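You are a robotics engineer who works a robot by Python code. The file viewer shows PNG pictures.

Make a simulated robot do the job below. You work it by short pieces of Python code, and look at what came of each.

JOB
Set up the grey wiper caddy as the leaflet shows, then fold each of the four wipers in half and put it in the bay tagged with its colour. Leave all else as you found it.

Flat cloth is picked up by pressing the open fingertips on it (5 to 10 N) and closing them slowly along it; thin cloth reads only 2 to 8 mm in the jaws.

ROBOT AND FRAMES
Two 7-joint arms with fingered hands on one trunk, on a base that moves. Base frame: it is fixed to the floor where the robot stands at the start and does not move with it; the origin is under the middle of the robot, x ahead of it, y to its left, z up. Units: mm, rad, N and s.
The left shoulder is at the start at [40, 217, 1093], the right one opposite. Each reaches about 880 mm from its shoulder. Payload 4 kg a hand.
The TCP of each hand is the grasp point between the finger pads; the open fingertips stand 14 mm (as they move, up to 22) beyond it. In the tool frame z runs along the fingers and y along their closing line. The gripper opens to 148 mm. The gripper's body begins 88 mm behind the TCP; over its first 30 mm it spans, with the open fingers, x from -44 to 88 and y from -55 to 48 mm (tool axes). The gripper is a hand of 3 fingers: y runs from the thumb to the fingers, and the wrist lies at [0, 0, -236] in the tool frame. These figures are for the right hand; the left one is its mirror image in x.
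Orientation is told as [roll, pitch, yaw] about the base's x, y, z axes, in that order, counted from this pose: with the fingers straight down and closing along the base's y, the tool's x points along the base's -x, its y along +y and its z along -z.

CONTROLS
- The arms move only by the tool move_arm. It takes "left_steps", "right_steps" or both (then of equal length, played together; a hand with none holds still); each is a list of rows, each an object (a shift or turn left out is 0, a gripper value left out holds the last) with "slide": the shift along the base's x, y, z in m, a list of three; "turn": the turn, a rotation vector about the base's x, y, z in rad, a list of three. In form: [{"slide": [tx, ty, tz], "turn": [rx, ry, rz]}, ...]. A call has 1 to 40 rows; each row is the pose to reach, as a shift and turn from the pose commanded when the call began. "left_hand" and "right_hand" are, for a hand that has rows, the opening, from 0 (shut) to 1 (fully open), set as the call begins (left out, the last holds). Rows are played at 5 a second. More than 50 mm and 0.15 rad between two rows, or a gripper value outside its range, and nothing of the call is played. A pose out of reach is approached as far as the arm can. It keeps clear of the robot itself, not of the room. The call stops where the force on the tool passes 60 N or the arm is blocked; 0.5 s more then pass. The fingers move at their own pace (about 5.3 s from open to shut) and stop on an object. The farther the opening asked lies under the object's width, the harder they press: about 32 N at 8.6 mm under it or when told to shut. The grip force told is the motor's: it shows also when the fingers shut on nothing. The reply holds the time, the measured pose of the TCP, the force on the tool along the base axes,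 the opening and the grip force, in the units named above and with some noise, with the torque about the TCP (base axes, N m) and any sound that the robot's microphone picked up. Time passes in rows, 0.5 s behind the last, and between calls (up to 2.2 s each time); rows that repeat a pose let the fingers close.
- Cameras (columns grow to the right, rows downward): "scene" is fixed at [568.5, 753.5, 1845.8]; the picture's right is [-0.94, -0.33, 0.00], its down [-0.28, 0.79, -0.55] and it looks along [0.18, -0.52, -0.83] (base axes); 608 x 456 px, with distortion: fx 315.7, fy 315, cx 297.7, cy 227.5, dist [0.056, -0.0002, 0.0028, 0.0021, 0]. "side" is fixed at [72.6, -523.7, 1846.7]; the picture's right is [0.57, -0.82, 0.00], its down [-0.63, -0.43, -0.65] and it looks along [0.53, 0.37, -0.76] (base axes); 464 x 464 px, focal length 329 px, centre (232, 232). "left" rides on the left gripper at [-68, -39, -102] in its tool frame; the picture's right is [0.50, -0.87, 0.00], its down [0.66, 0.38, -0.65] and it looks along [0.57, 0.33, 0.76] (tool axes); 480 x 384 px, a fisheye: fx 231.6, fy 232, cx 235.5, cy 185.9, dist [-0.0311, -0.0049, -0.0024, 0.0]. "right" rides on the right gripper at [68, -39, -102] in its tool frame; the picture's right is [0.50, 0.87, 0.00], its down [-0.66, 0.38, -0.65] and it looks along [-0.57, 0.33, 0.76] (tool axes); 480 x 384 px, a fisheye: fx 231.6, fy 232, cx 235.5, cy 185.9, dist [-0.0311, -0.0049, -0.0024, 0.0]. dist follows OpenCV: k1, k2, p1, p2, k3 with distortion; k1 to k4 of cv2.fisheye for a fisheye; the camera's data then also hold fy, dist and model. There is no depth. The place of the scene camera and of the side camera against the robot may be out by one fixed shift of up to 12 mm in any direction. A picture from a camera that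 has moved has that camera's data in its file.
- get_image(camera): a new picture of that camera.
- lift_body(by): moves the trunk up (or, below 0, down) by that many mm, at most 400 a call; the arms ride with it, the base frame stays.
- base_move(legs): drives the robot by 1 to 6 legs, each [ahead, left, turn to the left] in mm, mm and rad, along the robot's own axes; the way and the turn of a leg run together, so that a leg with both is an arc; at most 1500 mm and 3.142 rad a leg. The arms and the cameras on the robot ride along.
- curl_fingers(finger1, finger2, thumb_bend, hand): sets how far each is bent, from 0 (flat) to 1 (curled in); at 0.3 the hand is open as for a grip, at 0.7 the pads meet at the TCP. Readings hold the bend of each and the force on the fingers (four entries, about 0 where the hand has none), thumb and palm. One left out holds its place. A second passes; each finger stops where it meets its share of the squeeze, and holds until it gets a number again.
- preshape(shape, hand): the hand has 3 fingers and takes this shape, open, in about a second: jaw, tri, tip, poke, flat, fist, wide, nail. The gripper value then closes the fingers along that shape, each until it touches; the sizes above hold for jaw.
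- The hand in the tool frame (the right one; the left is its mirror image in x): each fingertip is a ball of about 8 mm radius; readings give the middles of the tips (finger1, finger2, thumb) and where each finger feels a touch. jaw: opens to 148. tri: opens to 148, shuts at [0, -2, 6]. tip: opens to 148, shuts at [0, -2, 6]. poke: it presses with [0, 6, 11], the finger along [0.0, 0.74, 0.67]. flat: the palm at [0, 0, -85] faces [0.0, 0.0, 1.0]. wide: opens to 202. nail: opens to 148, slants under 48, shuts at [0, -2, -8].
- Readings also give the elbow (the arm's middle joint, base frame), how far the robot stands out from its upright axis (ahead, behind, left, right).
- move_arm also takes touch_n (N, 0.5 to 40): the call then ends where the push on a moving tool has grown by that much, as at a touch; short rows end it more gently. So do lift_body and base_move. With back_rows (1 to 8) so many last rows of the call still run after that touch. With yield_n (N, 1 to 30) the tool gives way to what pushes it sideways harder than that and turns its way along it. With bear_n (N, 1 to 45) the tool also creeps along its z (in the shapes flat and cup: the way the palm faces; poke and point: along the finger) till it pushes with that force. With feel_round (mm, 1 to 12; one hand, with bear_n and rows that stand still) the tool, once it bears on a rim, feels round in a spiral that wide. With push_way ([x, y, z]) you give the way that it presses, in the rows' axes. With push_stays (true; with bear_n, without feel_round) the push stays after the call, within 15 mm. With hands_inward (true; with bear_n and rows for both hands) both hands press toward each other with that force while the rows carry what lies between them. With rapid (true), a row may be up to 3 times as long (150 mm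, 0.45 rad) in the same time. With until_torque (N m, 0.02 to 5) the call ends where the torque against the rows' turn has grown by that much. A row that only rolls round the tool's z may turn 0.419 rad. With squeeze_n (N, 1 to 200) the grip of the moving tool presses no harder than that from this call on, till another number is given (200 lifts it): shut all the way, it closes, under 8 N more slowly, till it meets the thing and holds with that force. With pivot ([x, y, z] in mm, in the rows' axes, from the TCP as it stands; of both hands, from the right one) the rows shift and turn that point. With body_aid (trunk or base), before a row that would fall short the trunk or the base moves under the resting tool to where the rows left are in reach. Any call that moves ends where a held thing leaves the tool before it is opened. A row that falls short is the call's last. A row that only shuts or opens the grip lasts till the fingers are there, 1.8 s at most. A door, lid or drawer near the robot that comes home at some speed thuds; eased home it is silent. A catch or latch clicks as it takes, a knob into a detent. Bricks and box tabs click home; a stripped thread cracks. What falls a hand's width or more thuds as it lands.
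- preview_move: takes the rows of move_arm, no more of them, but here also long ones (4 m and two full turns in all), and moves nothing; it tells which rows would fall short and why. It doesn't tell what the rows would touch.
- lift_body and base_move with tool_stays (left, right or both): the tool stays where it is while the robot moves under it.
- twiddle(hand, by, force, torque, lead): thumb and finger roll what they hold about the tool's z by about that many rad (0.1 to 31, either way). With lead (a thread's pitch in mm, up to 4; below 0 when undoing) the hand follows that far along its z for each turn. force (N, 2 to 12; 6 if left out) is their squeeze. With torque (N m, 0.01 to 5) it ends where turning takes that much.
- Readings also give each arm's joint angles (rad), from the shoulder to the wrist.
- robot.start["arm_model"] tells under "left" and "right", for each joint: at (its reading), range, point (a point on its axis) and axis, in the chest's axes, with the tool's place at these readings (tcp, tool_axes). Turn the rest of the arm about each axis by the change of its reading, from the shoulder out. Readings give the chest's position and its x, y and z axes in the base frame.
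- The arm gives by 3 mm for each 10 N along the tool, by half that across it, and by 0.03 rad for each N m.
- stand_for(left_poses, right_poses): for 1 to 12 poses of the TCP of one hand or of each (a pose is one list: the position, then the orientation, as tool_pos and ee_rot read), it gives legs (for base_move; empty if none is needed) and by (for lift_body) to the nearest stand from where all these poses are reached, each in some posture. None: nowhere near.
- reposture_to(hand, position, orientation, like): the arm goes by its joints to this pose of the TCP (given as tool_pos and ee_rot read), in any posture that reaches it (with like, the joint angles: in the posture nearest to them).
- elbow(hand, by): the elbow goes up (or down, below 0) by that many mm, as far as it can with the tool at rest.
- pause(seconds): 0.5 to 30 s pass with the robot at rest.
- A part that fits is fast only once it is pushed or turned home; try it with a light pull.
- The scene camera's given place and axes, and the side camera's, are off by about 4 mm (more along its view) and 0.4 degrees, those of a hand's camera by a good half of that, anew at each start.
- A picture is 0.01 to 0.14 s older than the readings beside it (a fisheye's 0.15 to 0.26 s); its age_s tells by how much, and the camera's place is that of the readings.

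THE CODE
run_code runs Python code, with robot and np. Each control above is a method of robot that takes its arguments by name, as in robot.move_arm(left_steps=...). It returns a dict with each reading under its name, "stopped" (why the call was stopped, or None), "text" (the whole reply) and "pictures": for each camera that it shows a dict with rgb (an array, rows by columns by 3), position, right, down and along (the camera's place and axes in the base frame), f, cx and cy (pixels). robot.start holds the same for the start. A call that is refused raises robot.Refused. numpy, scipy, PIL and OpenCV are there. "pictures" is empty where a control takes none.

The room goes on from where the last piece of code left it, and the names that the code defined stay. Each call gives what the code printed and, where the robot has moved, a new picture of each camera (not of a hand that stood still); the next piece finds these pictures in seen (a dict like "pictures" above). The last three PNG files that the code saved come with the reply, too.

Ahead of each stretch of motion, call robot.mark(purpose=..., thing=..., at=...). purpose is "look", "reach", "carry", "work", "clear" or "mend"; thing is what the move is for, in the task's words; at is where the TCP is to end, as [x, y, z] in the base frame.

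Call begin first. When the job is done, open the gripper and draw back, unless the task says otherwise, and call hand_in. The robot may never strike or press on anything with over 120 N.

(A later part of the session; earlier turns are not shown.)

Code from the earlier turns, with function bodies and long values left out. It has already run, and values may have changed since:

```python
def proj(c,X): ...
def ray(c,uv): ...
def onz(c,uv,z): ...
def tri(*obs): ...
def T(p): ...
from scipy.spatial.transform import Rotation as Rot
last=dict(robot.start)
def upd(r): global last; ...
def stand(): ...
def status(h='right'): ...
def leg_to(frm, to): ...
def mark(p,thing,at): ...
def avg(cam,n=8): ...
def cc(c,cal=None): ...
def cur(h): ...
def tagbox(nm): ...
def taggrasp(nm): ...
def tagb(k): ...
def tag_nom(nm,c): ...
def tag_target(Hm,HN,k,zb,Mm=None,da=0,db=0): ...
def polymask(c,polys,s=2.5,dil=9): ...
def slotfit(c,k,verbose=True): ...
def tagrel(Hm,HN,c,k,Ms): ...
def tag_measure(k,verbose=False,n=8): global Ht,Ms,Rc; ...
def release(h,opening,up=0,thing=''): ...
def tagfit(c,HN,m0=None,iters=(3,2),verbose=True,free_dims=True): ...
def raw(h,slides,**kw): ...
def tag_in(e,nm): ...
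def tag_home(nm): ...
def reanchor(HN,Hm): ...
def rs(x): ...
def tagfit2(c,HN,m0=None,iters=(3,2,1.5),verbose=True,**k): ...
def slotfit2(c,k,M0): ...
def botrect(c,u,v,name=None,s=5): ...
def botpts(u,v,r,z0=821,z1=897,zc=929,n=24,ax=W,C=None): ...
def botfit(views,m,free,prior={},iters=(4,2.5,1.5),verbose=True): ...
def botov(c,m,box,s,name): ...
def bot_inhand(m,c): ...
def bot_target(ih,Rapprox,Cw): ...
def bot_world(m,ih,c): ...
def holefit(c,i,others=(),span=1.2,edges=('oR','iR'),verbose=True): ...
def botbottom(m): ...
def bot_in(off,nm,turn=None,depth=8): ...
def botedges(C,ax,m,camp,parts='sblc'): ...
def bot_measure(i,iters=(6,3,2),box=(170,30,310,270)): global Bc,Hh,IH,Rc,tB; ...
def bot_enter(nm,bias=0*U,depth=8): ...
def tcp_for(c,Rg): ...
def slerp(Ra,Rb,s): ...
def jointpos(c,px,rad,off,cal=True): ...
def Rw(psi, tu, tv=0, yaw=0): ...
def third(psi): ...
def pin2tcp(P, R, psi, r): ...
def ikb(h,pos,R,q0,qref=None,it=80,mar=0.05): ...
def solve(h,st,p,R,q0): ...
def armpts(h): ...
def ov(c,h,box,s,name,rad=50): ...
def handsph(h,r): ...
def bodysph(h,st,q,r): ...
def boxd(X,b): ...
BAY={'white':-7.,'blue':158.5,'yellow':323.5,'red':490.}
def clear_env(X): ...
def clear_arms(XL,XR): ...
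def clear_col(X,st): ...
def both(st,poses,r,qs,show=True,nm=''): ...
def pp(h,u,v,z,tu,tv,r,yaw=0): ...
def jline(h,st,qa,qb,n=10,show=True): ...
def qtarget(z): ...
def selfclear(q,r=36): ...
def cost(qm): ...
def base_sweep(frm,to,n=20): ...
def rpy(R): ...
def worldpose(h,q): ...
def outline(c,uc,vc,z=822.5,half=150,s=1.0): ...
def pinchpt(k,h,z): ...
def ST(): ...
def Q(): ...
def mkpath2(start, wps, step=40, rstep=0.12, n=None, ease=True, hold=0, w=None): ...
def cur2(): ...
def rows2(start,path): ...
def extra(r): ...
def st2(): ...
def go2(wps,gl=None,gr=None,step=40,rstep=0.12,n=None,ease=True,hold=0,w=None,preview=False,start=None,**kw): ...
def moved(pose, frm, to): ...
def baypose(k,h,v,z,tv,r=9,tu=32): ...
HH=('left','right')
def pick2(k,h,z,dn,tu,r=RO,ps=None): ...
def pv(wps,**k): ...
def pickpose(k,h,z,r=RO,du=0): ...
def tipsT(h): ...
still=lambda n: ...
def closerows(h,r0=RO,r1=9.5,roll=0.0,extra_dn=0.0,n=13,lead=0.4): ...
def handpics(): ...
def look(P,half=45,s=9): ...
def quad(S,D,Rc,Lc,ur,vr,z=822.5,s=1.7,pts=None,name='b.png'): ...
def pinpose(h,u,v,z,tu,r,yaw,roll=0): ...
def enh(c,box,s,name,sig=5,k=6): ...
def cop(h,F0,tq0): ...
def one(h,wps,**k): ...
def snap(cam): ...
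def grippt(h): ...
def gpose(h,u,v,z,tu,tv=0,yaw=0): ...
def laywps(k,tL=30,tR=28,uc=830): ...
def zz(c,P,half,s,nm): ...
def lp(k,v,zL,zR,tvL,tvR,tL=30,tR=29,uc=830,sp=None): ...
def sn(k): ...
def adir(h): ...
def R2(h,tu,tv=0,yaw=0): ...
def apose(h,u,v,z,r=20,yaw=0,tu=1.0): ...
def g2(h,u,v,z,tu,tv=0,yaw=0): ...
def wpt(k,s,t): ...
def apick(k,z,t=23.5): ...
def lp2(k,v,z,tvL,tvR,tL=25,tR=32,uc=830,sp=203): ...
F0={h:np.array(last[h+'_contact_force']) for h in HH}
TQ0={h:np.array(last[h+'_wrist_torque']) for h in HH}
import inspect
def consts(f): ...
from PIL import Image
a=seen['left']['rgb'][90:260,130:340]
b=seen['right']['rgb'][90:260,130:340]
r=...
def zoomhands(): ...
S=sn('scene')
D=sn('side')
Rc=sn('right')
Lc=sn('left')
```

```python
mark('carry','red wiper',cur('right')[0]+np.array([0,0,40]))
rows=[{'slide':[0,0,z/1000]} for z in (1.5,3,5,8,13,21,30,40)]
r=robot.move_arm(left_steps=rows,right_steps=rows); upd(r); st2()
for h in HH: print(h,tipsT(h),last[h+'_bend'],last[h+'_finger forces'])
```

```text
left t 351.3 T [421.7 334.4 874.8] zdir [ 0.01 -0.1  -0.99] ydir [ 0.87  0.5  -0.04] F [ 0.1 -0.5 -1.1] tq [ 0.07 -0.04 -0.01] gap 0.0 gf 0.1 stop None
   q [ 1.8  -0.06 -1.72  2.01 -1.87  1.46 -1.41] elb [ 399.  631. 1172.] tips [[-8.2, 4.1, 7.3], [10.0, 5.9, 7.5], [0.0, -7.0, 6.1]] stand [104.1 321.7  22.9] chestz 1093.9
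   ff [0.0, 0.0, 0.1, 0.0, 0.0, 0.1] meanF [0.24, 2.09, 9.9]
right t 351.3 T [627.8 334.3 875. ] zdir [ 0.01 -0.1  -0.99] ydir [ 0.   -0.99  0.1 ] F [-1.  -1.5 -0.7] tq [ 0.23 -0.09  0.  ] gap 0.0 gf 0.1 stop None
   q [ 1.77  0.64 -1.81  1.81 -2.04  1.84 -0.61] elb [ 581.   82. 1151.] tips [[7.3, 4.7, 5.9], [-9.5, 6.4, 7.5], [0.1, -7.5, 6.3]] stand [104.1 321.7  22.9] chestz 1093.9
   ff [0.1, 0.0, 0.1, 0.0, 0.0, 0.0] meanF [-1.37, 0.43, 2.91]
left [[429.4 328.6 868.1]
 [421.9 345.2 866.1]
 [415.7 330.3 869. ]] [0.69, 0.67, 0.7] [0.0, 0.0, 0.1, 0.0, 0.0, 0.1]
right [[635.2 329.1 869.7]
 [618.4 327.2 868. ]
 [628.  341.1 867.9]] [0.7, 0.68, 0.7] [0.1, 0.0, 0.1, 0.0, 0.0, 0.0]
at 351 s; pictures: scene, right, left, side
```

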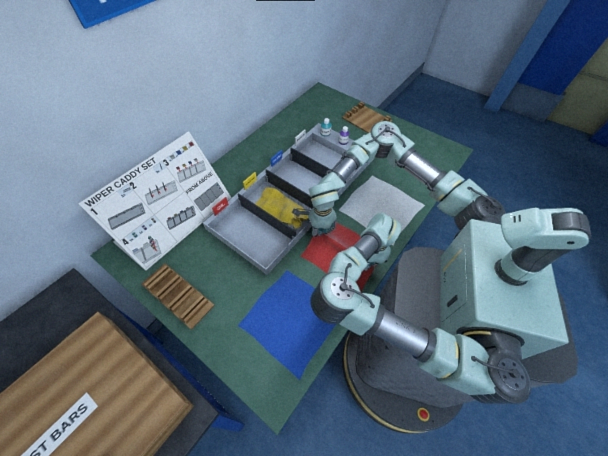

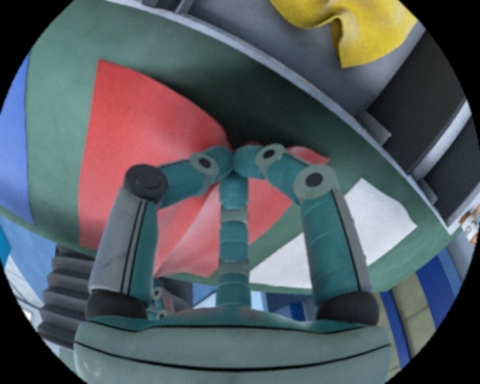

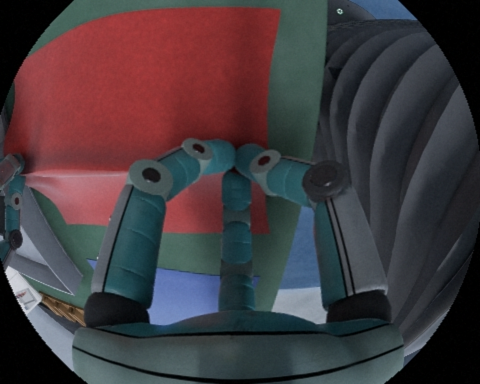

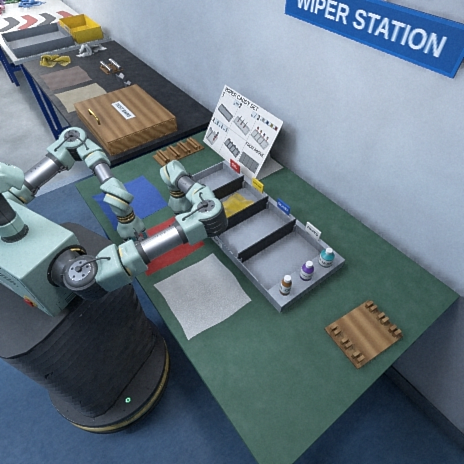

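```python
S=sn('scene'); D=sn('side'); Rc=sn('right'); Lc=sn('left')
quad(S,D,Rc,Lc,(370,680),(200,500))
a=seen['left']['rgb'];b=seen['right']['rgb']
Image.fromarray(np.hstack([a,b])).resize((1920,768),Image.LANCZOS).save('h.png')
```

```text
at 351 s; pictures: b.png, h.png
```

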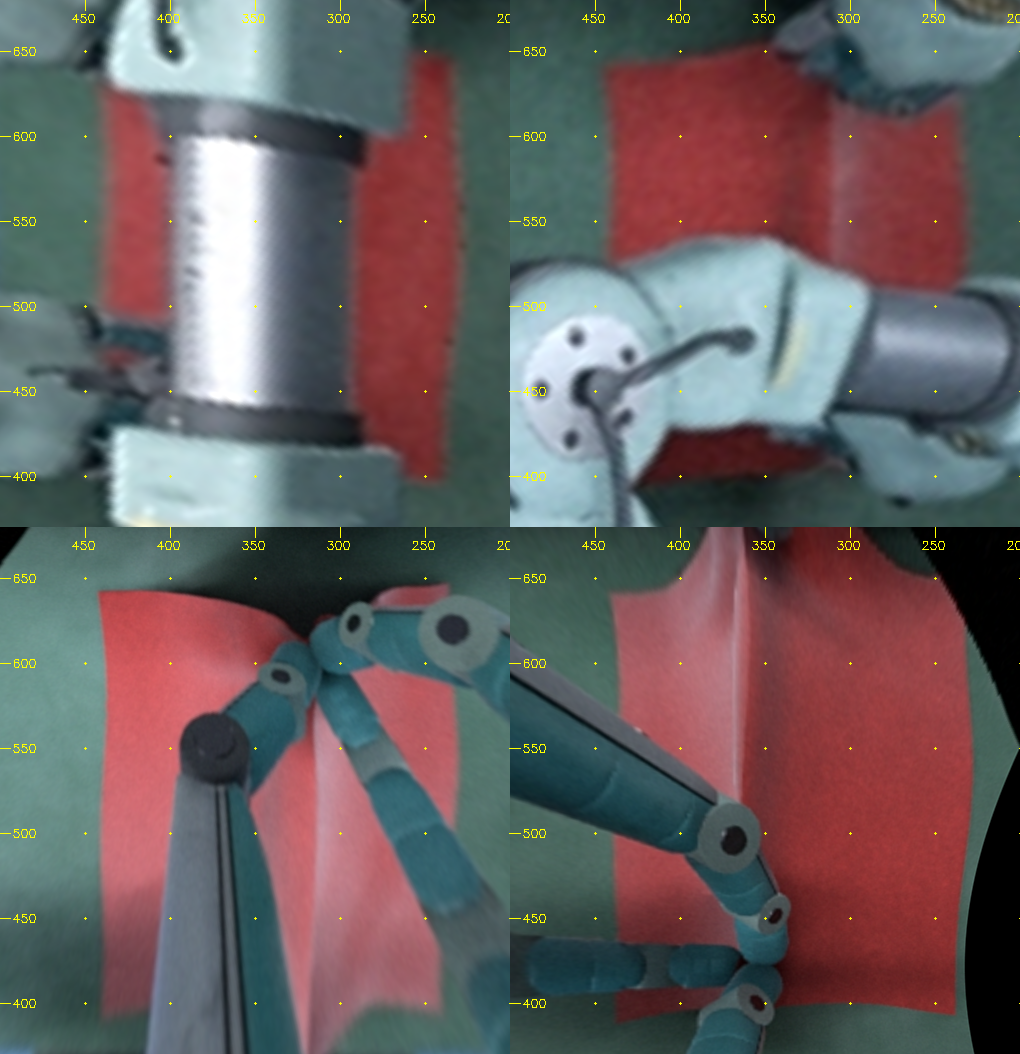

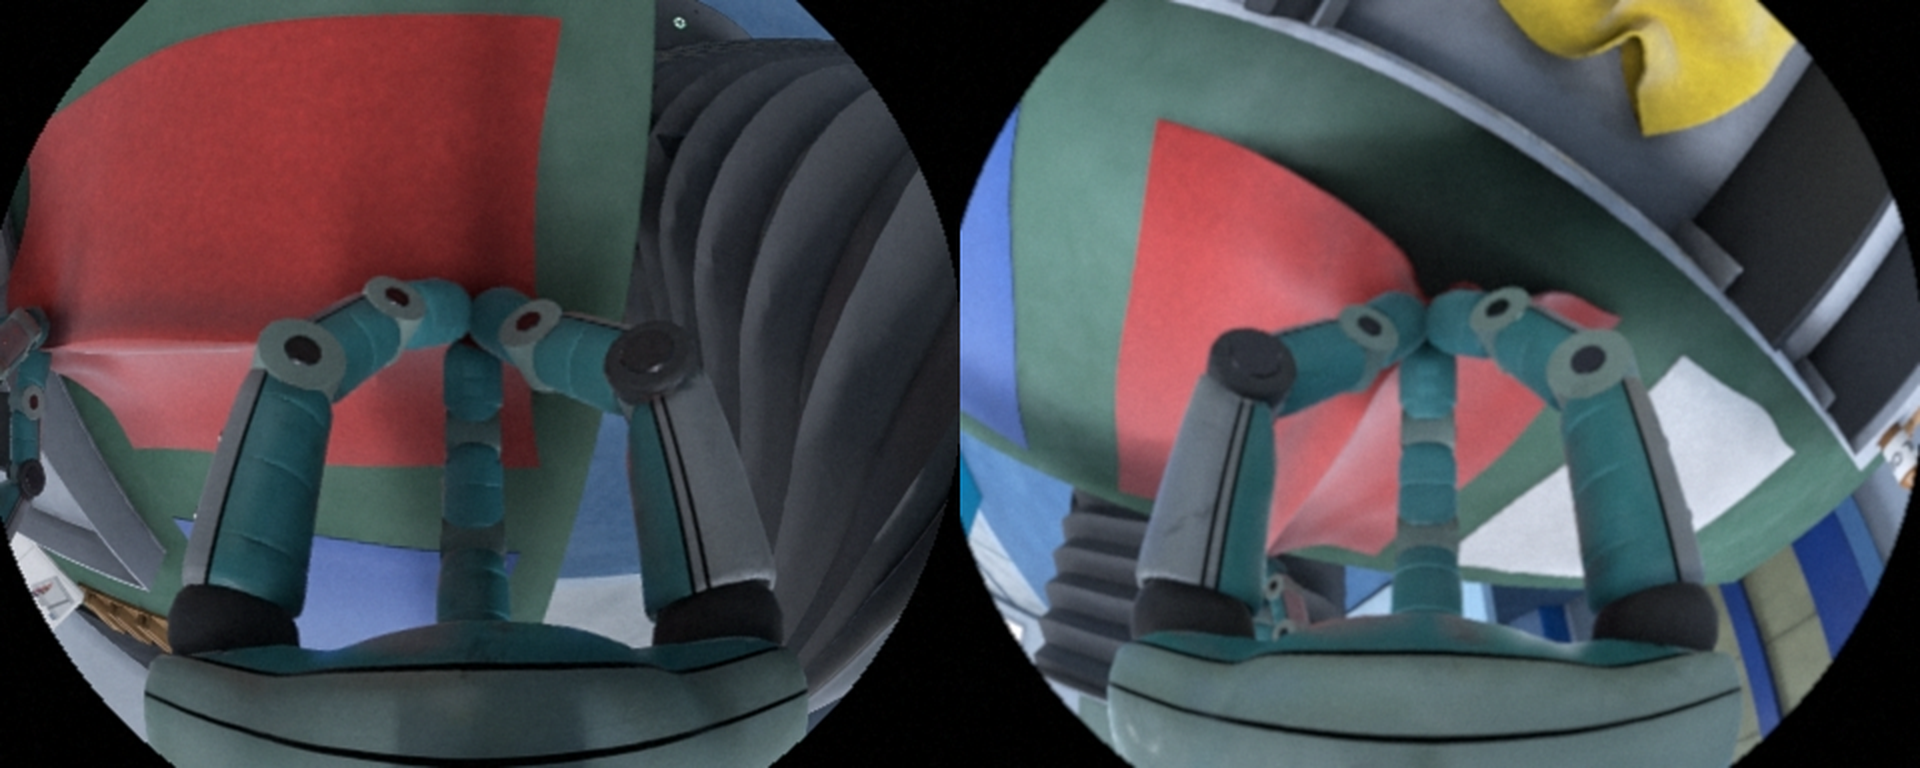

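```python
for h in HH: print(h,grippt(h))
s0=cur2()
stR=(103,BAY['red']-2,23)
LAY=[(115,1030,0,24),(115,978,0,24),(100,955,-2,20),(80,935,-5,15),(40,906,-10,9),(0,880,-14,5),(-40,860,-16,2)]
qs={h:np.array(last[h+'_joint angles']) for h in HH}
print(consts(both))
for v,z,a,b in LAY:
    out=both(stR,lp2('red',v,z,a,b),8,qs,nm=f'{v},{z}')
    try:
        if isinstance(out,dict): qs=out
    except Exception as e: print(e)
print(type(out))
```

```text
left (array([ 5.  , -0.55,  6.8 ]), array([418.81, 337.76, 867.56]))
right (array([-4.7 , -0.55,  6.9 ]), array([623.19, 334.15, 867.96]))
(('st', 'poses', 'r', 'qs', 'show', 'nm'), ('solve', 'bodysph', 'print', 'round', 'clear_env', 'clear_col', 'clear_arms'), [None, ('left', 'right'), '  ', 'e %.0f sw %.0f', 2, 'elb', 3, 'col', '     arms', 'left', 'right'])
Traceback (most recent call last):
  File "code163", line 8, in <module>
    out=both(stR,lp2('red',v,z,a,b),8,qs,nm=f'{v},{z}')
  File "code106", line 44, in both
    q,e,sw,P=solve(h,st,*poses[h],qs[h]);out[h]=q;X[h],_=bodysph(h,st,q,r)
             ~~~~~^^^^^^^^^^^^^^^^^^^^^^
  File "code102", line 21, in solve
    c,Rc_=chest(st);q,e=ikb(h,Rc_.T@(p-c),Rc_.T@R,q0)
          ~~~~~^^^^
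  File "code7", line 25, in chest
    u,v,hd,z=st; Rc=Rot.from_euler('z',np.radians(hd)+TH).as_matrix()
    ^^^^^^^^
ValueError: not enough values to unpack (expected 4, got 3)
at 351 s; pictures: none, as the robot has not moved
```

```python
print(ST())
stR4=(103,BAY['red']-2,23,1093.9)
qs={h:np.array(last[h+'_joint angles']) for h in HH}
for v,z,a,b in LAY:
    qs=both(stR4,lp2('red',v,z,a,b),8,qs,nm=f'{v},{z}')
```

```text
(np.float64(104.07706746800197), np.float64(321.69832767246544), np.float64(22.869070802020424), 1093.9)
   115,1030 left e 0 sw 605 [ 1.97 -0.17 -1.79  0.92 -1.79  1.49 -2.36] elb [ 389.  749. 1228.] ('left', np.float64(155.6)) col 302.9
   115,1030 right e 0 sw 634 [ 1.74  0.3  -1.51  0.58 -2.01  1.29 -1.11] elb [ 574.  370. 1160.] ('tagred', np.float64(142.8)) col 318.7
     arms (np.float64(47.5), 34, 39)
   115,978 left e 0 sw 593 [ 1.89 -0.14 -1.81  1.01 -1.84  1.4  -2.25] elb [ 396.  761. 1202.] ('left', np.float64(104.4)) col 281.7
   115,978 right e 0 sw 626 [ 1.66  0.34 -1.51  0.69 -2.04  1.2  -1.  ] elb [ 581.  354. 1130.] ('left', np.float64(99.0)) col 304.3
     arms (np.float64(54.5), 34, 39)
   100,955 left e 0 sw 591 [ 1.85 -0.15 -1.81  1.03 -1.86  1.35 -2.19] elb [ 400.  760. 1187.] ('left', np.float64(79.6)) col 269.7
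   100,955 right e 0 sw 624 [ 1.64  0.36 -1.55  0.72 -2.07  1.21 -1.  ] elb [ 582.  349. 1123.] ('left', np.float64(75.8)) col 301.0
     arms (np.float64(55.1), 34, 39)
   80,935 left e 0 sw 590 [ 1.8  -0.16 -1.79  1.03 -1.87  1.31 -2.13] elb [ 405.  757. 1171.] ('left', np.float64(60.1)) col 257.9
   80,935 right e 0 sw 622 [ 1.64  0.37 -1.6   0.74 -2.11  1.24 -1.01] elb [ 583.  343. 1119.] ('tagred', np.float64(57.1)) col 299.1
     arms (np.float64(55.0), 34, 39)
   40,906 left e 0 sw 593 [ 1.72 -0.21 -1.76  1.02 -1.88  1.23 -2.05] elb [ 411.  743. 1144.] ('front', np.float64(38.5)) col 237.6
   40,906 right e 0 sw 615 [ 1.62  0.44 -1.66  0.82 -2.16  1.25 -1.  ] elb [ 585.  321. 1111.] ('tagred', np.float64(36.3)) col 298.9
     arms (np.float64(55.5), 34, 39)
   0,880 left e 0 sw 598 [ 1.65 -0.26 -1.75  0.97 -1.9   1.17 -2.  ] elb [ 415.  723. 1119.] ('front', np.float64(15.1)) col 216.9
   0,880 right e 0 sw 607 [ 1.6   0.51 -1.7   0.89 -2.2   1.25 -0.99] elb [ 586.  295. 1102.] ('tagred', np.float64(32.3)) col 300.2
     arms (np.float64(56.0), 34, 39)
   -40,860 left e 0 sw 608 [ 1.6  -0.35 -1.74  0.88 -1.92  1.13 -1.98] elb [ 417.  691. 1100.] ('front', np.float64(-0.5)) col 195.6
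   -40,860 right e 0 sw 600 [ 1.58  0.58 -1.73  0.95 -2.23  1.23 -1.  ] elb [ 585.  270. 1095.] ('div2', np.float64(5.4)) col 304.0
     arms (np.float64(56.7), 34, 39)
at 351 s; pictures: none, as the robot has not moved
```

```python
for uc,tL,tR,v,z,a,b in [(837,25,32,-40,860,-16,2),(837,21,32,-40,860,-16,2),(837,21,32,-44,862,-16,0),(837,21,32,-44,862,-20,-3),(837,18,32,-44,862,-16,-3)]:
    print(uc,tL,tR,v,z,a,b)
    _=both(stR4,lp2('red',v,z,a,b,tL=tL,tR=tR,uc=uc),8,qs)
    _=both(stR4,lp2('red',v,z+8,a,b,tL=tL,tR=tR,uc=uc),18,qs)
```

```text
837 25 32 -40 860 -16 2
    left e 5 sw 612 [ 1.53 -0.35 -1.61  0.85 -2.06  1.21 -2.04] elb [ 416.  691. 1083.] ('front', np.float64(2.2)) col 189.5
    right e 0 sw 607 [ 1.57  0.55 -1.72  0.89 -2.21  1.22 -1.03] elb [ 585.  278. 1093.] ('div2', np.float64(5.4)) col 303.7
     arms (np.float64(56.3), 34, 39)
    left e 4 sw 611 [ 1.54 -0.35 -1.6   0.86 -2.07  1.23 -2.05] elb [ 417.  691. 1086.] ('front', np.float64(4.9)) col 191.9
    right e 0 sw 607 [ 1.59  0.55 -1.72  0.9  -2.2   1.24 -1.04] elb [ 585.  277. 1098.] ('div2', np.float64(2.6)) col 305.8
     arms (np.float64(55.8), 34, 39)
837 21 32 -40 860 -16 2
    left e 85 sw 624 [ 1.6  -0.35 -1.75  0.72 -1.8   1.19 -2.07] elb [ 417.  691. 1099.] ('front', np.float64(12.1)) col 206.1
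    right e 0 sw 607 [ 1.57  0.55 -1.72  0.89 -2.21  1.22 -1.03] elb [ 585.  278. 1093.] ('div2', np.float64(5.4)) col 303.7
     arms (np.float64(47.7), 34, 40)
    left e 85 sw 624 [ 1.61 -0.35 -1.76  0.72 -1.79  1.2  -2.08] elb [ 417.  691. 1105.] ('front', np.float64(15.5)) col 209.5
    right e 0 sw 607 [ 1.59  0.55 -1.72  0.9  -2.2   1.24 -1.04] elb [ 585.  277. 1098.] ('div2', np.float64(2.6)) col 305.8
     arms (np.float64(46.9), 34, 40)
837 21 32 -44 862 -16 0
    left e 99 sw 625 [ 1.59 -0.35 -1.73  0.71 -1.84  1.21 -2.06] elb [ 417.  691. 1099.] ('front', np.float64(17.4)) col 206.6
    right e 0 sw 608 [ 1.58  0.55 -1.74  0.89 -2.22  1.25 -1.05] elb [ 585.  281. 1096.] ('div2', np.float64(2.0)) col 303.9
     arms (np.float64(43.9), 34, 40)
    left e 98 sw 625 [ 1.61 -0.35 -1.73  0.71 -1.83  1.21 -2.07] elb [ 417.  691. 1104.] ('front', np.float64(21.0)) col 210.0
    right e 0 sw 608 [ 1.6   0.55 -1.75  0.89 -2.22  1.26 -1.06] elb [ 585.  280. 1101.] ('div2', np.float64(-0.9)) col 306.0
     arms (np.float64(43.0), 34, 40)
837 21 32 -44 862 -20 -3
    left e 37 sw 621 [ 1.59 -0.35 -1.74  0.75 -1.74  1.13 -2.11] elb [ 417.  691. 1097.] ('front', np.float64(9.2)) col 202.9
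    right e 0 sw 610 [ 1.59  0.52 -1.77  0.86 -2.24  1.28 -1.06] elb [ 586.  291. 1098.] ('div2', np.float64(2.9)) col 301.5
     arms (np.float64(45.9), 34, 39)
    left e 35 sw 621 [ 1.61 -0.35 -1.74  0.76 -1.73  1.14 -2.11] elb [ 417.  691. 1103.] ('front', np.float64(12.1)) col 206.1
    right e 0 sw 610 [ 1.61  0.52 -1.78  0.87 -2.24  1.29 -1.07] elb [ 586.  291. 1103.] ('div2', np.float64(-0.0)) col 303.6
     arms (np.float64(44.9), 34, 39)
837 18 32 -44 862 -16 -3
    left e 123 sw 628 [ 1.45 -0.35 -1.37  0.66 -2.26  1.47 -2.21] elb [ 415.  691. 1061.] ('front', np.float64(3.2)) col 191.7
    right e 0 sw 610 [ 1.59  0.52 -1.77  0.86 -2.24  1.28 -1.06] elb [ 586.  291. 1098.] ('div2', np.float64(2.9)) col 301.5
     arms (np.float64(54.3), 34, 40)
    left e 122 sw 628 [ 1.47 -0.35 -1.37  0.66 -2.24  1.47 -2.21] elb [ 416.  691. 1068.] ('front', np.float64(7.8)) col 195.3
    right e 0 sw 610 [ 1.61  0.52 -1.78  0.87 -2.24  1.29 -1.07] elb [ 586.  291. 1103.] ('div2', np.float64(-0.0)) col 303.6
     arms (np.float64(52.1), 34, 40)
at 351 s; pictures: none, as the robot has not moved
```

```python
for dv in (-14,-24):
    st4=(103,BAY['red']+dv,23,1093.9); print('dv',dv)
    q0={h:np.array(last[h+'_joint angles']) for h in HH}
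    for v,z,a,b,tL in [(112,1030,0,26,27),(112,978,0,25,26),(40,906,-10,10,24),(-42,862,-16,0,22)]:
        q0=both(st4,lp2('red',v,z,a,b,tL=tL,tR=33,uc=834),8,q0,nm=f'{v},{z}')
```

```text
dv -14
   112,1030 left e 0 sw 599 [ 1.96 -0.13 -1.78  0.97 -1.82  1.45 -2.32] elb [ 387.  749. 1227.] ('left', np.float64(155.0)) col 303.1
   112,1030 right e 0 sw 635 [ 1.73  0.29 -1.48  0.57 -2.01  1.25 -1.08] elb [ 574.  362. 1156.] ('tagred', np.float64(139.9)) col 315.7
     arms (np.float64(47.8), 34, 39)
   112,978 left e 0 sw 592 [ 1.88 -0.12 -1.81  1.02 -1.86  1.38 -2.24] elb [ 395.  756. 1200.] ('left', np.float64(103.7)) col 282.1
   112,978 right e 0 sw 629 [ 1.65  0.32 -1.49  0.66 -2.05  1.17 -0.99] elb [ 580.  351. 1127.] ('left', np.float64(98.0)) col 301.2
     arms (np.float64(52.3), 34, 39)
   40,906 left e 0 sw 598 [ 1.72 -0.2  -1.76  0.98 -1.86  1.25 -2.12] elb [ 411.  734. 1142.] ('front', np.float64(40.1)) col 240.3
   40,906 right e 0 sw 618 [ 1.61  0.41 -1.65  0.79 -2.17  1.23 -0.99] elb [ 585.  319. 1107.] ('tagred', np.float64(32.8)) col 295.3
     arms (np.float64(49.7), 34, 39)
   -42,862 left e 4 sw 616 [ 1.53 -0.35 -1.57  0.81 -2.04  1.28 -2.14] elb [ 416.  679. 1083.] ('front', np.float64(3.8)) col 193.2
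   -42,862 right e 0 sw 605 [ 1.58  0.53 -1.75  0.91 -2.25  1.25 -0.99] elb [ 586.  274. 1096.] ('div2', np.float64(4.0)) col 299.5
     arms (np.float64(49.5), 34, 39)
dv -24
   112,1030 left e 0 sw 597 [ 1.96 -0.11 -1.78  0.98 -1.82  1.44 -2.33] elb [ 386.  747. 1227.] ('left', np.float64(155.0)) col 304.5
   112,1030 right e 0 sw 638 [ 1.73  0.24 -1.48  0.5  -2.01  1.24 -1.11] elb [ 571.  367. 1157.] ('tagred', np.float64(139.9)) col 312.8
     arms (np.float64(46.5), 34, 39)
   112,978 left e 0 sw 590 [ 1.88 -0.1  -1.81  1.03 -1.86  1.38 -2.25] elb [ 393.  754. 1200.] ('left', np.float64(103.7)) col 283.6
   112,978 right e 0 sw 632 [ 1.65  0.28 -1.49  0.61 -2.04  1.17 -1.01] elb [ 577.  354. 1128.] ('left', np.float64(98.0)) col 298.6
     arms (np.float64(51.5), 34, 39)
   40,906 left e 0 sw 596 [ 1.72 -0.18 -1.76  0.99 -1.86  1.25 -2.13] elb [ 410.  732. 1142.] ('front', np.float64(40.1)) col 242.6
   40,906 right e 0 sw 621 [ 1.61  0.38 -1.64  0.75 -2.16  1.23 -0.99] elb [ 584.  320. 1107.] ('tagred', np.float64(32.8)) col 292.7
     arms (np.float64(49.3), 34, 39)
   -42,862 left e 0 sw 616 [ 1.6  -0.34 -1.72  0.8  -1.84  1.19 -2.13] elb [ 417.  672. 1100.] ('front', np.float64(4.7)) col 203.3
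   -42,862 right e 0 sw 608 [ 1.58  0.5  -1.75  0.89 -2.25  1.25 -0.99] elb [ 586.  274. 1095.] ('div2', np.float64(4.0)) col 296.8
     arms (np.float64(48.2), 34, 39)
at 351 s; pictures: none, as the robot has not moved
```

```python
stR=(103,BAY['red']-24,23)
def layposes(k,LAY,uc=834,sp=203,tR=33):
    return [lp2(k,v,z,a,b,tL=tL,tR=tR,uc=uc,sp=sp) for v,z,a,b,tL in LAY]
LAY=[(112,1030,0,26,27),(112,980,0,25,26),(100,958,-2,21,26),(80,937,-5,16,25),(40,907,-10,10,24),(0,882,-14,5,23),(-42,862,-16,0,22)]
P_=layposes('red',LAY)
m=moved(P_[0]['left'],stand(),stR); print(T(m[0]),T(P_[0]['left'][0]))
m=moved(P_[0]['left'],stR,stand()); print(T(m[0]))
```

```text
[ 731.11  454.27 1035.44] [ 729.73  600.   1035.44]
[ 728.02  745.73 1035.44]
at 351 s; pictures: none, as the robot has not moved
```

```python
def mv2(P,other): return {h:moved(P[h],stand(),other) for h in P}
s0=cur2()
def up2(dz,base=None):
    b=base or cur2(); return {h:(b[h][0]+np.array([0,0,dz]),b[h][1]) for h in b}
PL=[mv2(P,stR) for P in P_]
def blend(A,Bb,f,z=None):
    out={}
    for h in A:
        p=A[h][0]*(1-f)+Bb[h][0]*f
        if z is not None: p=p.copy(); p[2]=z
        rv=Rot.from_matrix(Bb[h][1]@A[h][1].T).as_rotvec()
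        out[h]=(p,Rot.from_rotvec(rv*f).as_matrix()@A[h][1])
    return out
W1=[up2(70),blend(s0,PL[0],0.12,1005),blend(s0,PL[0],0.42,1038),blend(s0,PL[0],0.75,1040),PL[0]]
for w_ in W1: print([T(w_[h][0]).round(0) for h in HH], np.linalg.norm(w_['left'][0]-w_['right'][0]).round(1))
pv(W1+PL[1:])
```

```text
[array([422., 334., 945.]), array([628., 334., 945.])] 206.1
[array([ 459.,  349., 1005.]), array([ 664.,  348., 1005.])] 205.7
[array([ 552.,  385., 1038.]), array([ 756.,  384., 1038.])] 204.6
[array([ 654.,  424., 1040.]), array([ 857.,  422., 1040.])] 203.4
[array([ 731.,  454., 1035.]), array([ 934.,  452., 1034.])] 202.5
at 351 s; pictures: scene, side
```

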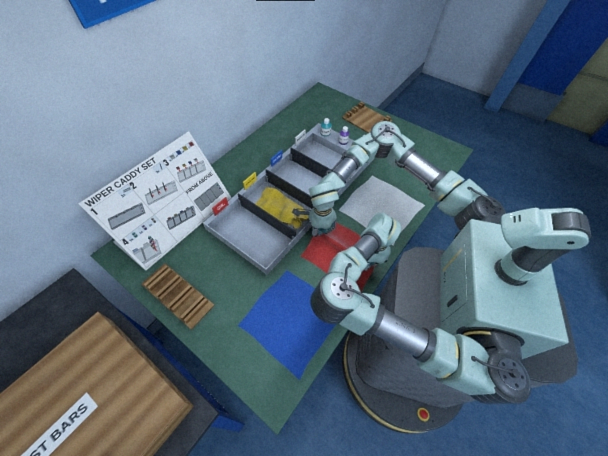

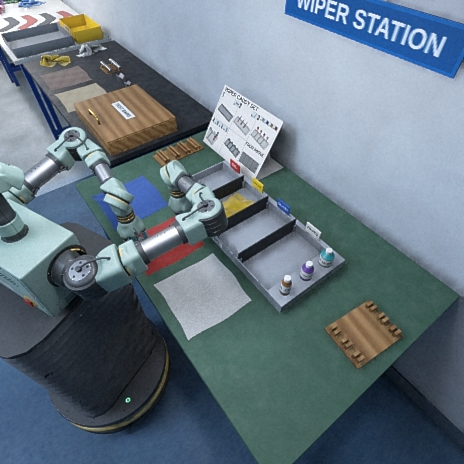

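```python
print(pv(W1+PL[1:]))
print(leg_to(stand(),stR))
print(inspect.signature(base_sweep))
```

```text
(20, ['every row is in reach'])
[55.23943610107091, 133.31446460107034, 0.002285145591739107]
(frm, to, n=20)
at 351 s; pictures: scene, side
```

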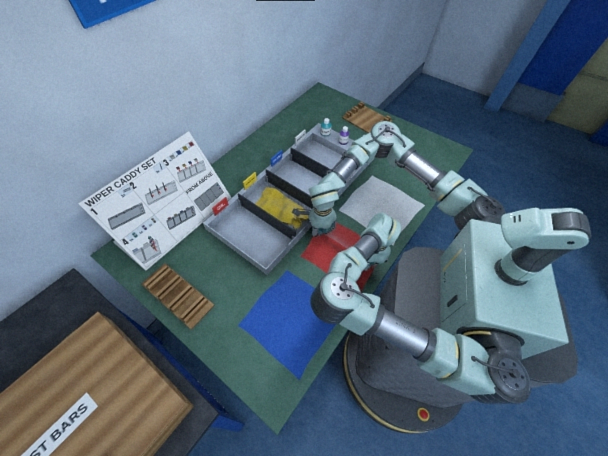

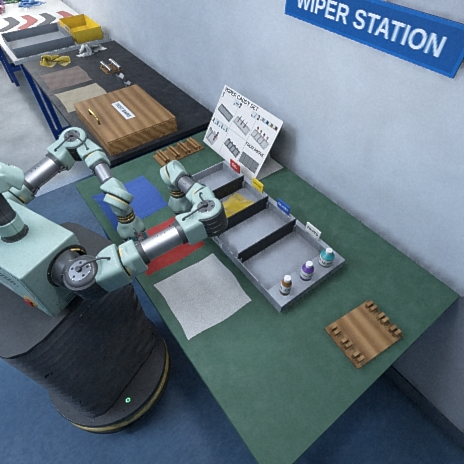

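```python
mark('carry','red wiper',P_[0]['right'][0])
r=go2(W1,step=24,rstep=0.09)
if r is None or not last.get('stopped'):
    r=robot.base_move(legs=[leg_to(stand(),stR)]); upd(r); extra(r); st2()
for h in HH: print(h,grippt(h)[1],last[h+'_bend'])
```

```text
left t 357.0 T [ 731.4  454.4 1034.5] zdir [ 0.46 -0.   -0.89] ydir [0.77 0.5  0.4 ] F [-0.7  1.5 -1.1] tq [-0.23 -0.15 -0.18] gap 0.0 gf 0.0 stop None
   q [ 1.98 -0.09 -1.77  1.04 -1.83  1.44 -2.29] elb [ 386.  611. 1231.] tips [[-9.1, 4.1, 5.1], [10.0, 5.9, 7.5], [0.0, -7.0, 6.1]] stand [104.1 321.7  22.9] chestz 1093.9
   ff [0.0, 0.0, 0.0, 0.1, 0.1, 0.0] meanF [0.24, 2.09, 9.9]
right t 357.0 T [ 932.6  452.  1034.4] zdir [ 0.55  0.36 -0.75] ydir [-0.   -0.9  -0.44] F [ 0.5  0.6 -0.8] tq [-0.02  0.02  0.05] gap 0.0 gf 0.1 stop None
   q [ 1.76  0.32 -1.54  0.68 -2.02  1.24 -0.98] elb [ 579.  196. 1161.] tips [[7.3, 4.7, 5.9], [-9.5, 6.4, 7.5], [0.1, -7.5, 6.3]] stand [104.1 321.7  22.9] chestz 1093.9
   ff [0.0, 0.0, 0.0, 0.0, 0.0, 0.0] meanF [-1.37, 0.43, 2.91]
left t 359.3 T [ 729.7  600.2 1034.9] zdir [ 0.46 -0.   -0.89] ydir [0.77 0.5  0.4 ] F [0.2 1.5 0. ] tq [-0.23  0.08 -0.19] gap 0.0 gf 0.0 stop None
   q [ 1.98 -0.09 -1.77  1.04 -1.83  1.44 -2.29] elb [ 383.  756. 1232.] tips [[-9.1, 4.1, 5.1], [10.0, 5.9, 7.5], [0.0, -7.0, 6.1]] stand [100.1 467.   23. ] chestz 1093.9
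   ff [0.0, 0.1, 0.0, 0.0, 0.0, 0.0] meanF [0.24, 2.09, 9.9]
right t 359.3 T [ 931.   597.4 1034.2] zdir [ 0.54  0.37 -0.76] ydir [-0.   -0.9  -0.44] F [-0.1  0.4 -0.6] tq [-0.01 -0.04  0.03] gap 0.0 gf 0.1 stop None
   q [ 1.76  0.32 -1.53  0.67 -2.01  1.24 -1.  ] elb [ 577.  343. 1161.] tips [[7.3, 4.7, 5.9], [-9.5, 6.4, 7.5], [0.1, -7.5, 6.3]] stand [100.1 467.   23. ] chestz 1093.9
   ff [0.0, 0.0, 0.1, 0.1, 0.0, 0.0] meanF [-1.37, 0.43, 2.91]
left [ 730.15  603.96 1027.47] [0.69, 0.67, 0.7]
right [ 930.83  601.59 1026.9 ] [0.7, 0.68, 0.7]
at 361 s; pictures: scene, right, left, side
```

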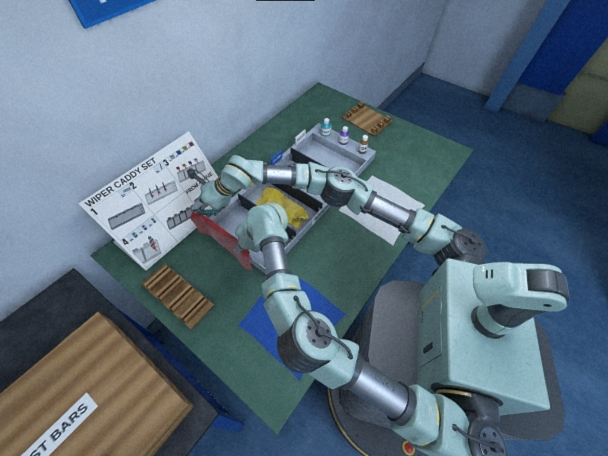

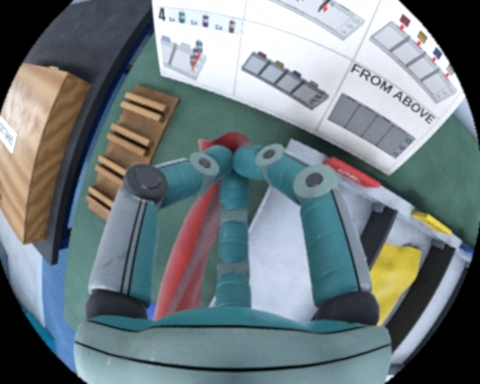

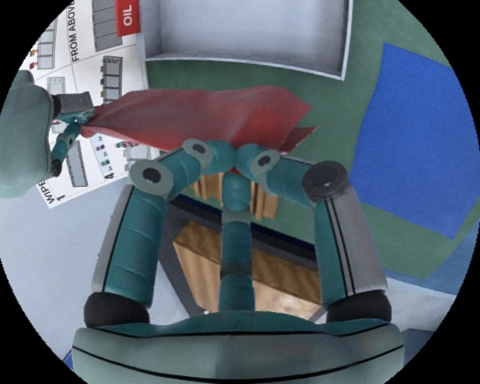

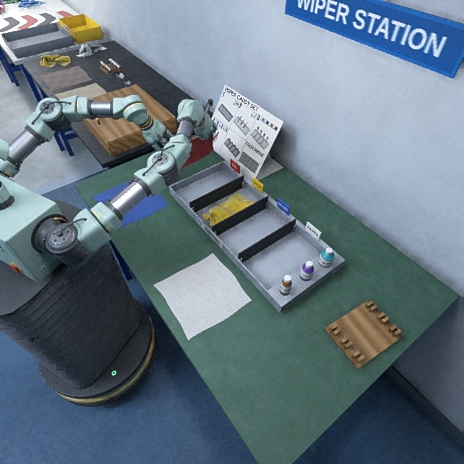

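```python
a=seen['left']['rgb'][20:260,20:380];b=seen['right']['rgb'][90:330,60:420]
c=seen['scene']['rgb'][170:290,160:340]; e=seen['side']['rgb'][90:210,120:300]
top=np.hstack([np.array(Image.fromarray(x).resize((900,600),Image.LANCZOS)) for x in (a,b)])
bot=np.hstack([np.array(Image.fromarray(x).resize((900,600),Image.LANCZOS)) for x in (c,e)])
Image.fromarray(np.vstack([top,bot])).save('h.png')
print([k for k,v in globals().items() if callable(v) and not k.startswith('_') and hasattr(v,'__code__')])
```

```text
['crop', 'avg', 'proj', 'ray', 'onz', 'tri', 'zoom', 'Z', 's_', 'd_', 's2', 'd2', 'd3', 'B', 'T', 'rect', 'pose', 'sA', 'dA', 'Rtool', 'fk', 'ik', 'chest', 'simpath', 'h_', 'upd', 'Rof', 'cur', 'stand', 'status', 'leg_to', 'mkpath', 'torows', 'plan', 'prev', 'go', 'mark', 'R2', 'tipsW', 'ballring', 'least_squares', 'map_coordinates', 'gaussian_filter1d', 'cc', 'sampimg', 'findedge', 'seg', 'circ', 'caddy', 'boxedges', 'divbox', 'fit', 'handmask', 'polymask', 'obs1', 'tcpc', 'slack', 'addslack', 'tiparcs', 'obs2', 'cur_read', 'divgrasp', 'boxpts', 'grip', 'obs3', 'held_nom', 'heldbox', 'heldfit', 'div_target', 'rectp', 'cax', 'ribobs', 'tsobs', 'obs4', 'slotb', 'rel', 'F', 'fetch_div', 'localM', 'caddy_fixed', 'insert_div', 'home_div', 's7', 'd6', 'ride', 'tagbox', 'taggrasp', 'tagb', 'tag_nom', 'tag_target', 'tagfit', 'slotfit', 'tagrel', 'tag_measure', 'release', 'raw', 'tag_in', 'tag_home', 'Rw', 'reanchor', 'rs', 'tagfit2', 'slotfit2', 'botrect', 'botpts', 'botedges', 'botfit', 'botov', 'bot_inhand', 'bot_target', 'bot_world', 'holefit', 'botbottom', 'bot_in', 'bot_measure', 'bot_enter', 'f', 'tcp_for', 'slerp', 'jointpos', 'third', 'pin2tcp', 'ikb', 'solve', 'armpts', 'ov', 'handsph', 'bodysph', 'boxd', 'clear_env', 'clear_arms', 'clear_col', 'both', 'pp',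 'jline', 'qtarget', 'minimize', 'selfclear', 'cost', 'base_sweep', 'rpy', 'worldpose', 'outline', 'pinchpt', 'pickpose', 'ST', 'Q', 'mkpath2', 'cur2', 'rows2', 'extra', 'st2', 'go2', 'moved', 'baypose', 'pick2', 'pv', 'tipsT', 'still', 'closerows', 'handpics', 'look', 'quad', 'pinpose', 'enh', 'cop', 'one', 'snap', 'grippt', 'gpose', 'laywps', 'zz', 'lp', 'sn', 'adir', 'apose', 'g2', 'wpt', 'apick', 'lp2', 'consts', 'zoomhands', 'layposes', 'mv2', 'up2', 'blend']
at 361 s; pictures: h.png
```

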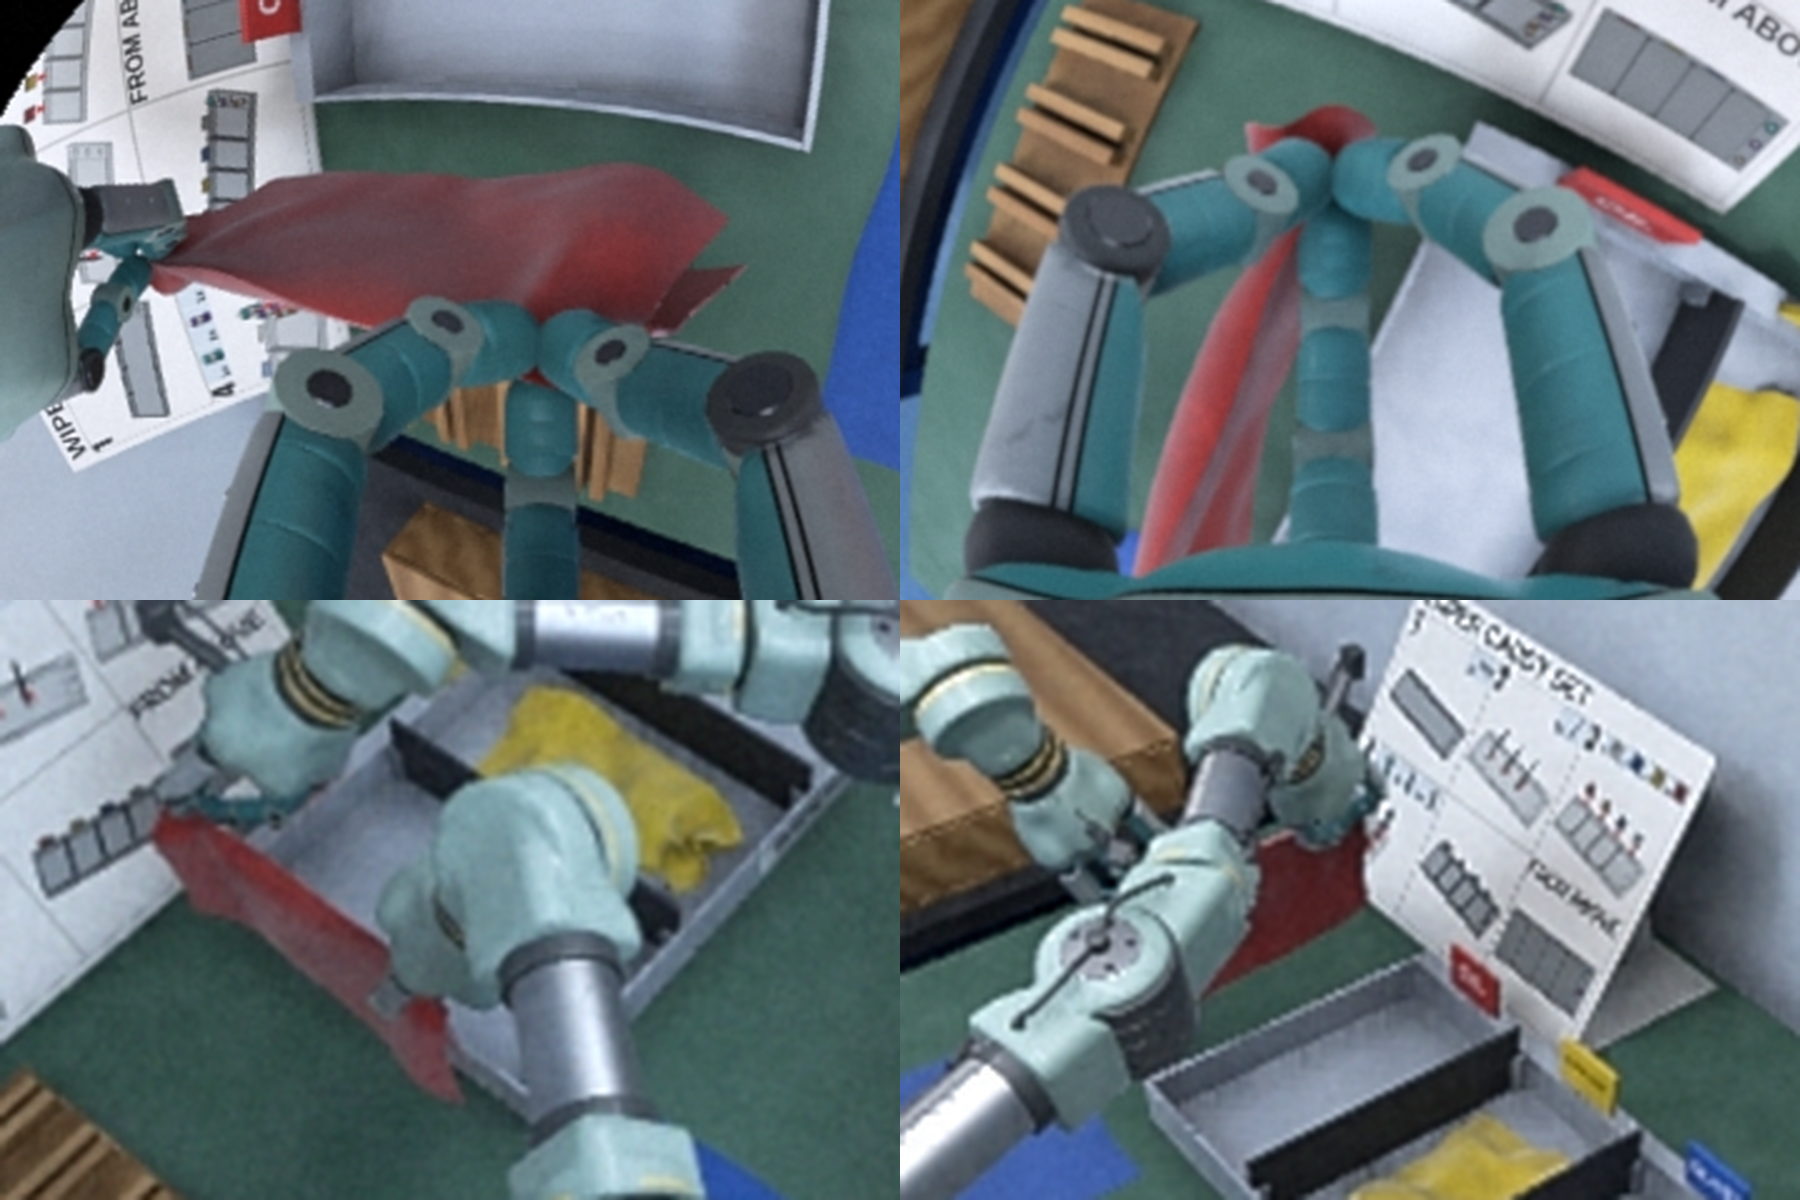

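```python
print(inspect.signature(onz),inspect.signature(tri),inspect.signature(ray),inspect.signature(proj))
Lc=sn('left');S=sn('scene');D=sn('side');Rc=sn('right')
def px(x,y,x0,y0,s): return (x0+(x+0.5)/s-0.5,y0+(y+0.5)/s-0.5)
for nm,p in [('near corner in',(727,220)),('near corner out',(746,267)),('bulge',(640,165)),('mid',(470,178)),('far',(290,178))]:
    q=px(*p,20,20,2.5)
    print(nm,[T(onz(cc(Lc) if False else Lc,q[0],q[1],z)).round(0) if True else 0 for z in (900,910)])
```

```text
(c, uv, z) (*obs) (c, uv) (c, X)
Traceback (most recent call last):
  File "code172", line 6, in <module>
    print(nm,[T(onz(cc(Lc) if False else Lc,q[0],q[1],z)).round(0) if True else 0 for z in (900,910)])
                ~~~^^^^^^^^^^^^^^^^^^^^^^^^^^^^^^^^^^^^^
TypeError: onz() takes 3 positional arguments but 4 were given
at 361 s; pictures: none, as the robot has not moved
```

```python
for nm,p in [('near corner in',(727,220)),('near corner out',(746,267)),('bulge',(640,165)),('mid',(470,178)),('far',(290,178))]:
    q=px(*p,20,20,2.5)
    print(nm,[T(onz(Lc,q,z)).round(0) for z in (900,910)])
print('wall corner',T(onz(Lc,px(808,150,20,20,2.5),865)).round(0),T(onz(Lc,px(315,100,20,20,2.5),865)).round(0))
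print('side hem',[T(onz(D,px(x-900,y-600,120,90,5),905)).round(0) for x,y in [(1368,903),(1205,995)]])
print('scene',[T(onz(S,px(x,y-600,160,170,5),905)).round(0) for x,y in [(462,1102),(190,910),(400,1060)]])
```

```text
near corner in [array([714., 602., 900.]), array([713., 599., 910.])]
near corner out [array([703., 621., 900.]), array([702., 616., 910.])]
bulge [array([753., 587., 900.]), array([750., 584., 910.])]
mid [array([837., 605., 900.]), array([830., 601., 910.])]
far [array([974., 614., 900.]), array([961., 610., 910.])]
wall corner [687. 572. 865.] [980. 570. 865.]
side hem [array([956., 629., 905.]), array([760., 605., 905.])]
scene [array([698., 627., 905.]), array([950., 633., 905.]), array([751., 629., 905.])]
at 361 s; pictures: none, as the robot has not moved
```

```python
s0=cur2()
LAY=[(113,982,0,25,26),(102,958,-2,21,26),(80,937,-5,16,25),(40,907,-10,10,24),(0,883,-14,5,23),(-42,863,-16,0,22.5)]
P_=layposes('red',LAY)
res=pv(P_); print(res)
if res[1]==['every row is in reach']:
    mark('carry','red wiper (lay it in the red bay)',P_[-1]['right'][0])
    go2(P_,step=15,rstep=0.06)
    for h in HH: print(h,grippt(h)[1],last[h+'_bend'])
```

```text
(8, ['every row is in reach'])
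left t 366.6 T [729.8 446.9 869.5] zdir [ 0.38 -0.25 -0.89] ydir [0.8  0.57 0.18] F [-0.4  2.  -1.3] tq [-0.34 -0.07 -0.16] gap 0.0 gf 0.0 stop None
   q [ 1.62 -0.32 -1.74  0.88 -1.85  1.17 -2.05] elb [ 418.  683. 1107.] tips [[-9.1, 4.1, 5.1], [10.0, 5.9, 7.5], [0.0, -7.0, 6.1]] stand [100.1 466.9  23. ] chestz 1093.9
   ff [0.0, 0.1, 0.1, 0.0, 0.1, 0.1] meanF [0.24, 2.09, 9.9]
right t 366.6 T [932.5 445.1 868.3] zdir [ 0.55  0.   -0.84] ydir [ 0. -1. -0.] F [-0.7 -0.  -1.8] tq [ 0.03 -0.23  0.05] gap 0.0 gf 0.1 stop None
   q [ 1.63  0.55 -1.81  0.98 -2.24  1.24 -0.93] elb [ 588.  261. 1106.] tips [[7.3, 4.7, 5.9], [-9.5, 6.4, 7.5], [0.1, -7.5, 6.3]] stand [100.1 466.9  23. ] chestz 1093.9
   ff [0.1, 0.1, 0.0, 0.0, 0.0, 0.0] meanF [-1.37, 0.43, 2.91]
left [729.61 448.76 861.22] [0.69, 0.67, 0.7]
right [932.36 445.66 859.96] [0.7, 0.68, 0.7]
at 367 s; pictures: scene, right, left, side
```

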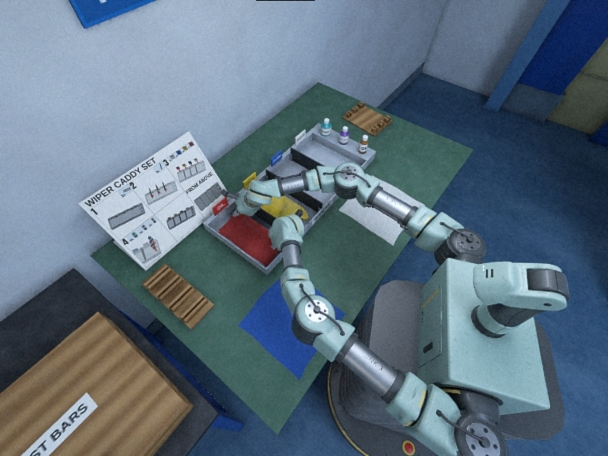

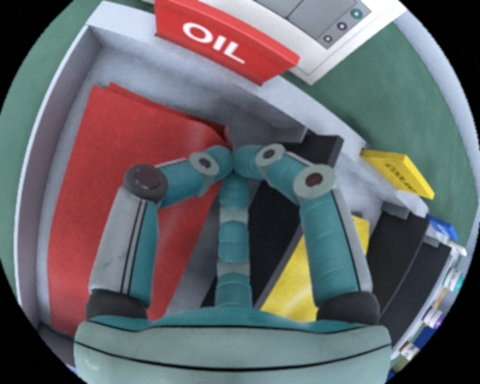

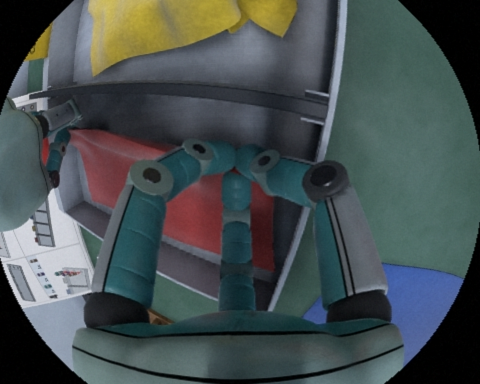

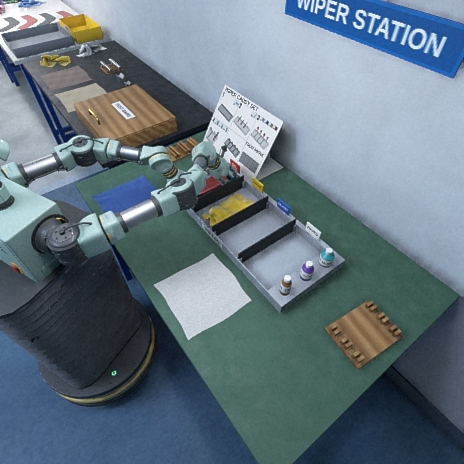

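```python
S=avg('scene',2); D=avg('side',2); Rc=avg('right',3); Lc=avg('left',3)
quad(S,D,Rc,Lc,(660,1010),(230,600),z=827,s=1.5)
a=np.clip(Lc.get('fl',Lc['rgb'])[0:120,60:350].astype(float)*1.4,0,255).astype(np.uint8)
Image.fromarray(a).resize((1450,600),Image.LANCZOS).save('h.png')
```

```text
at 367 s; pictures: b.png, h.png
```

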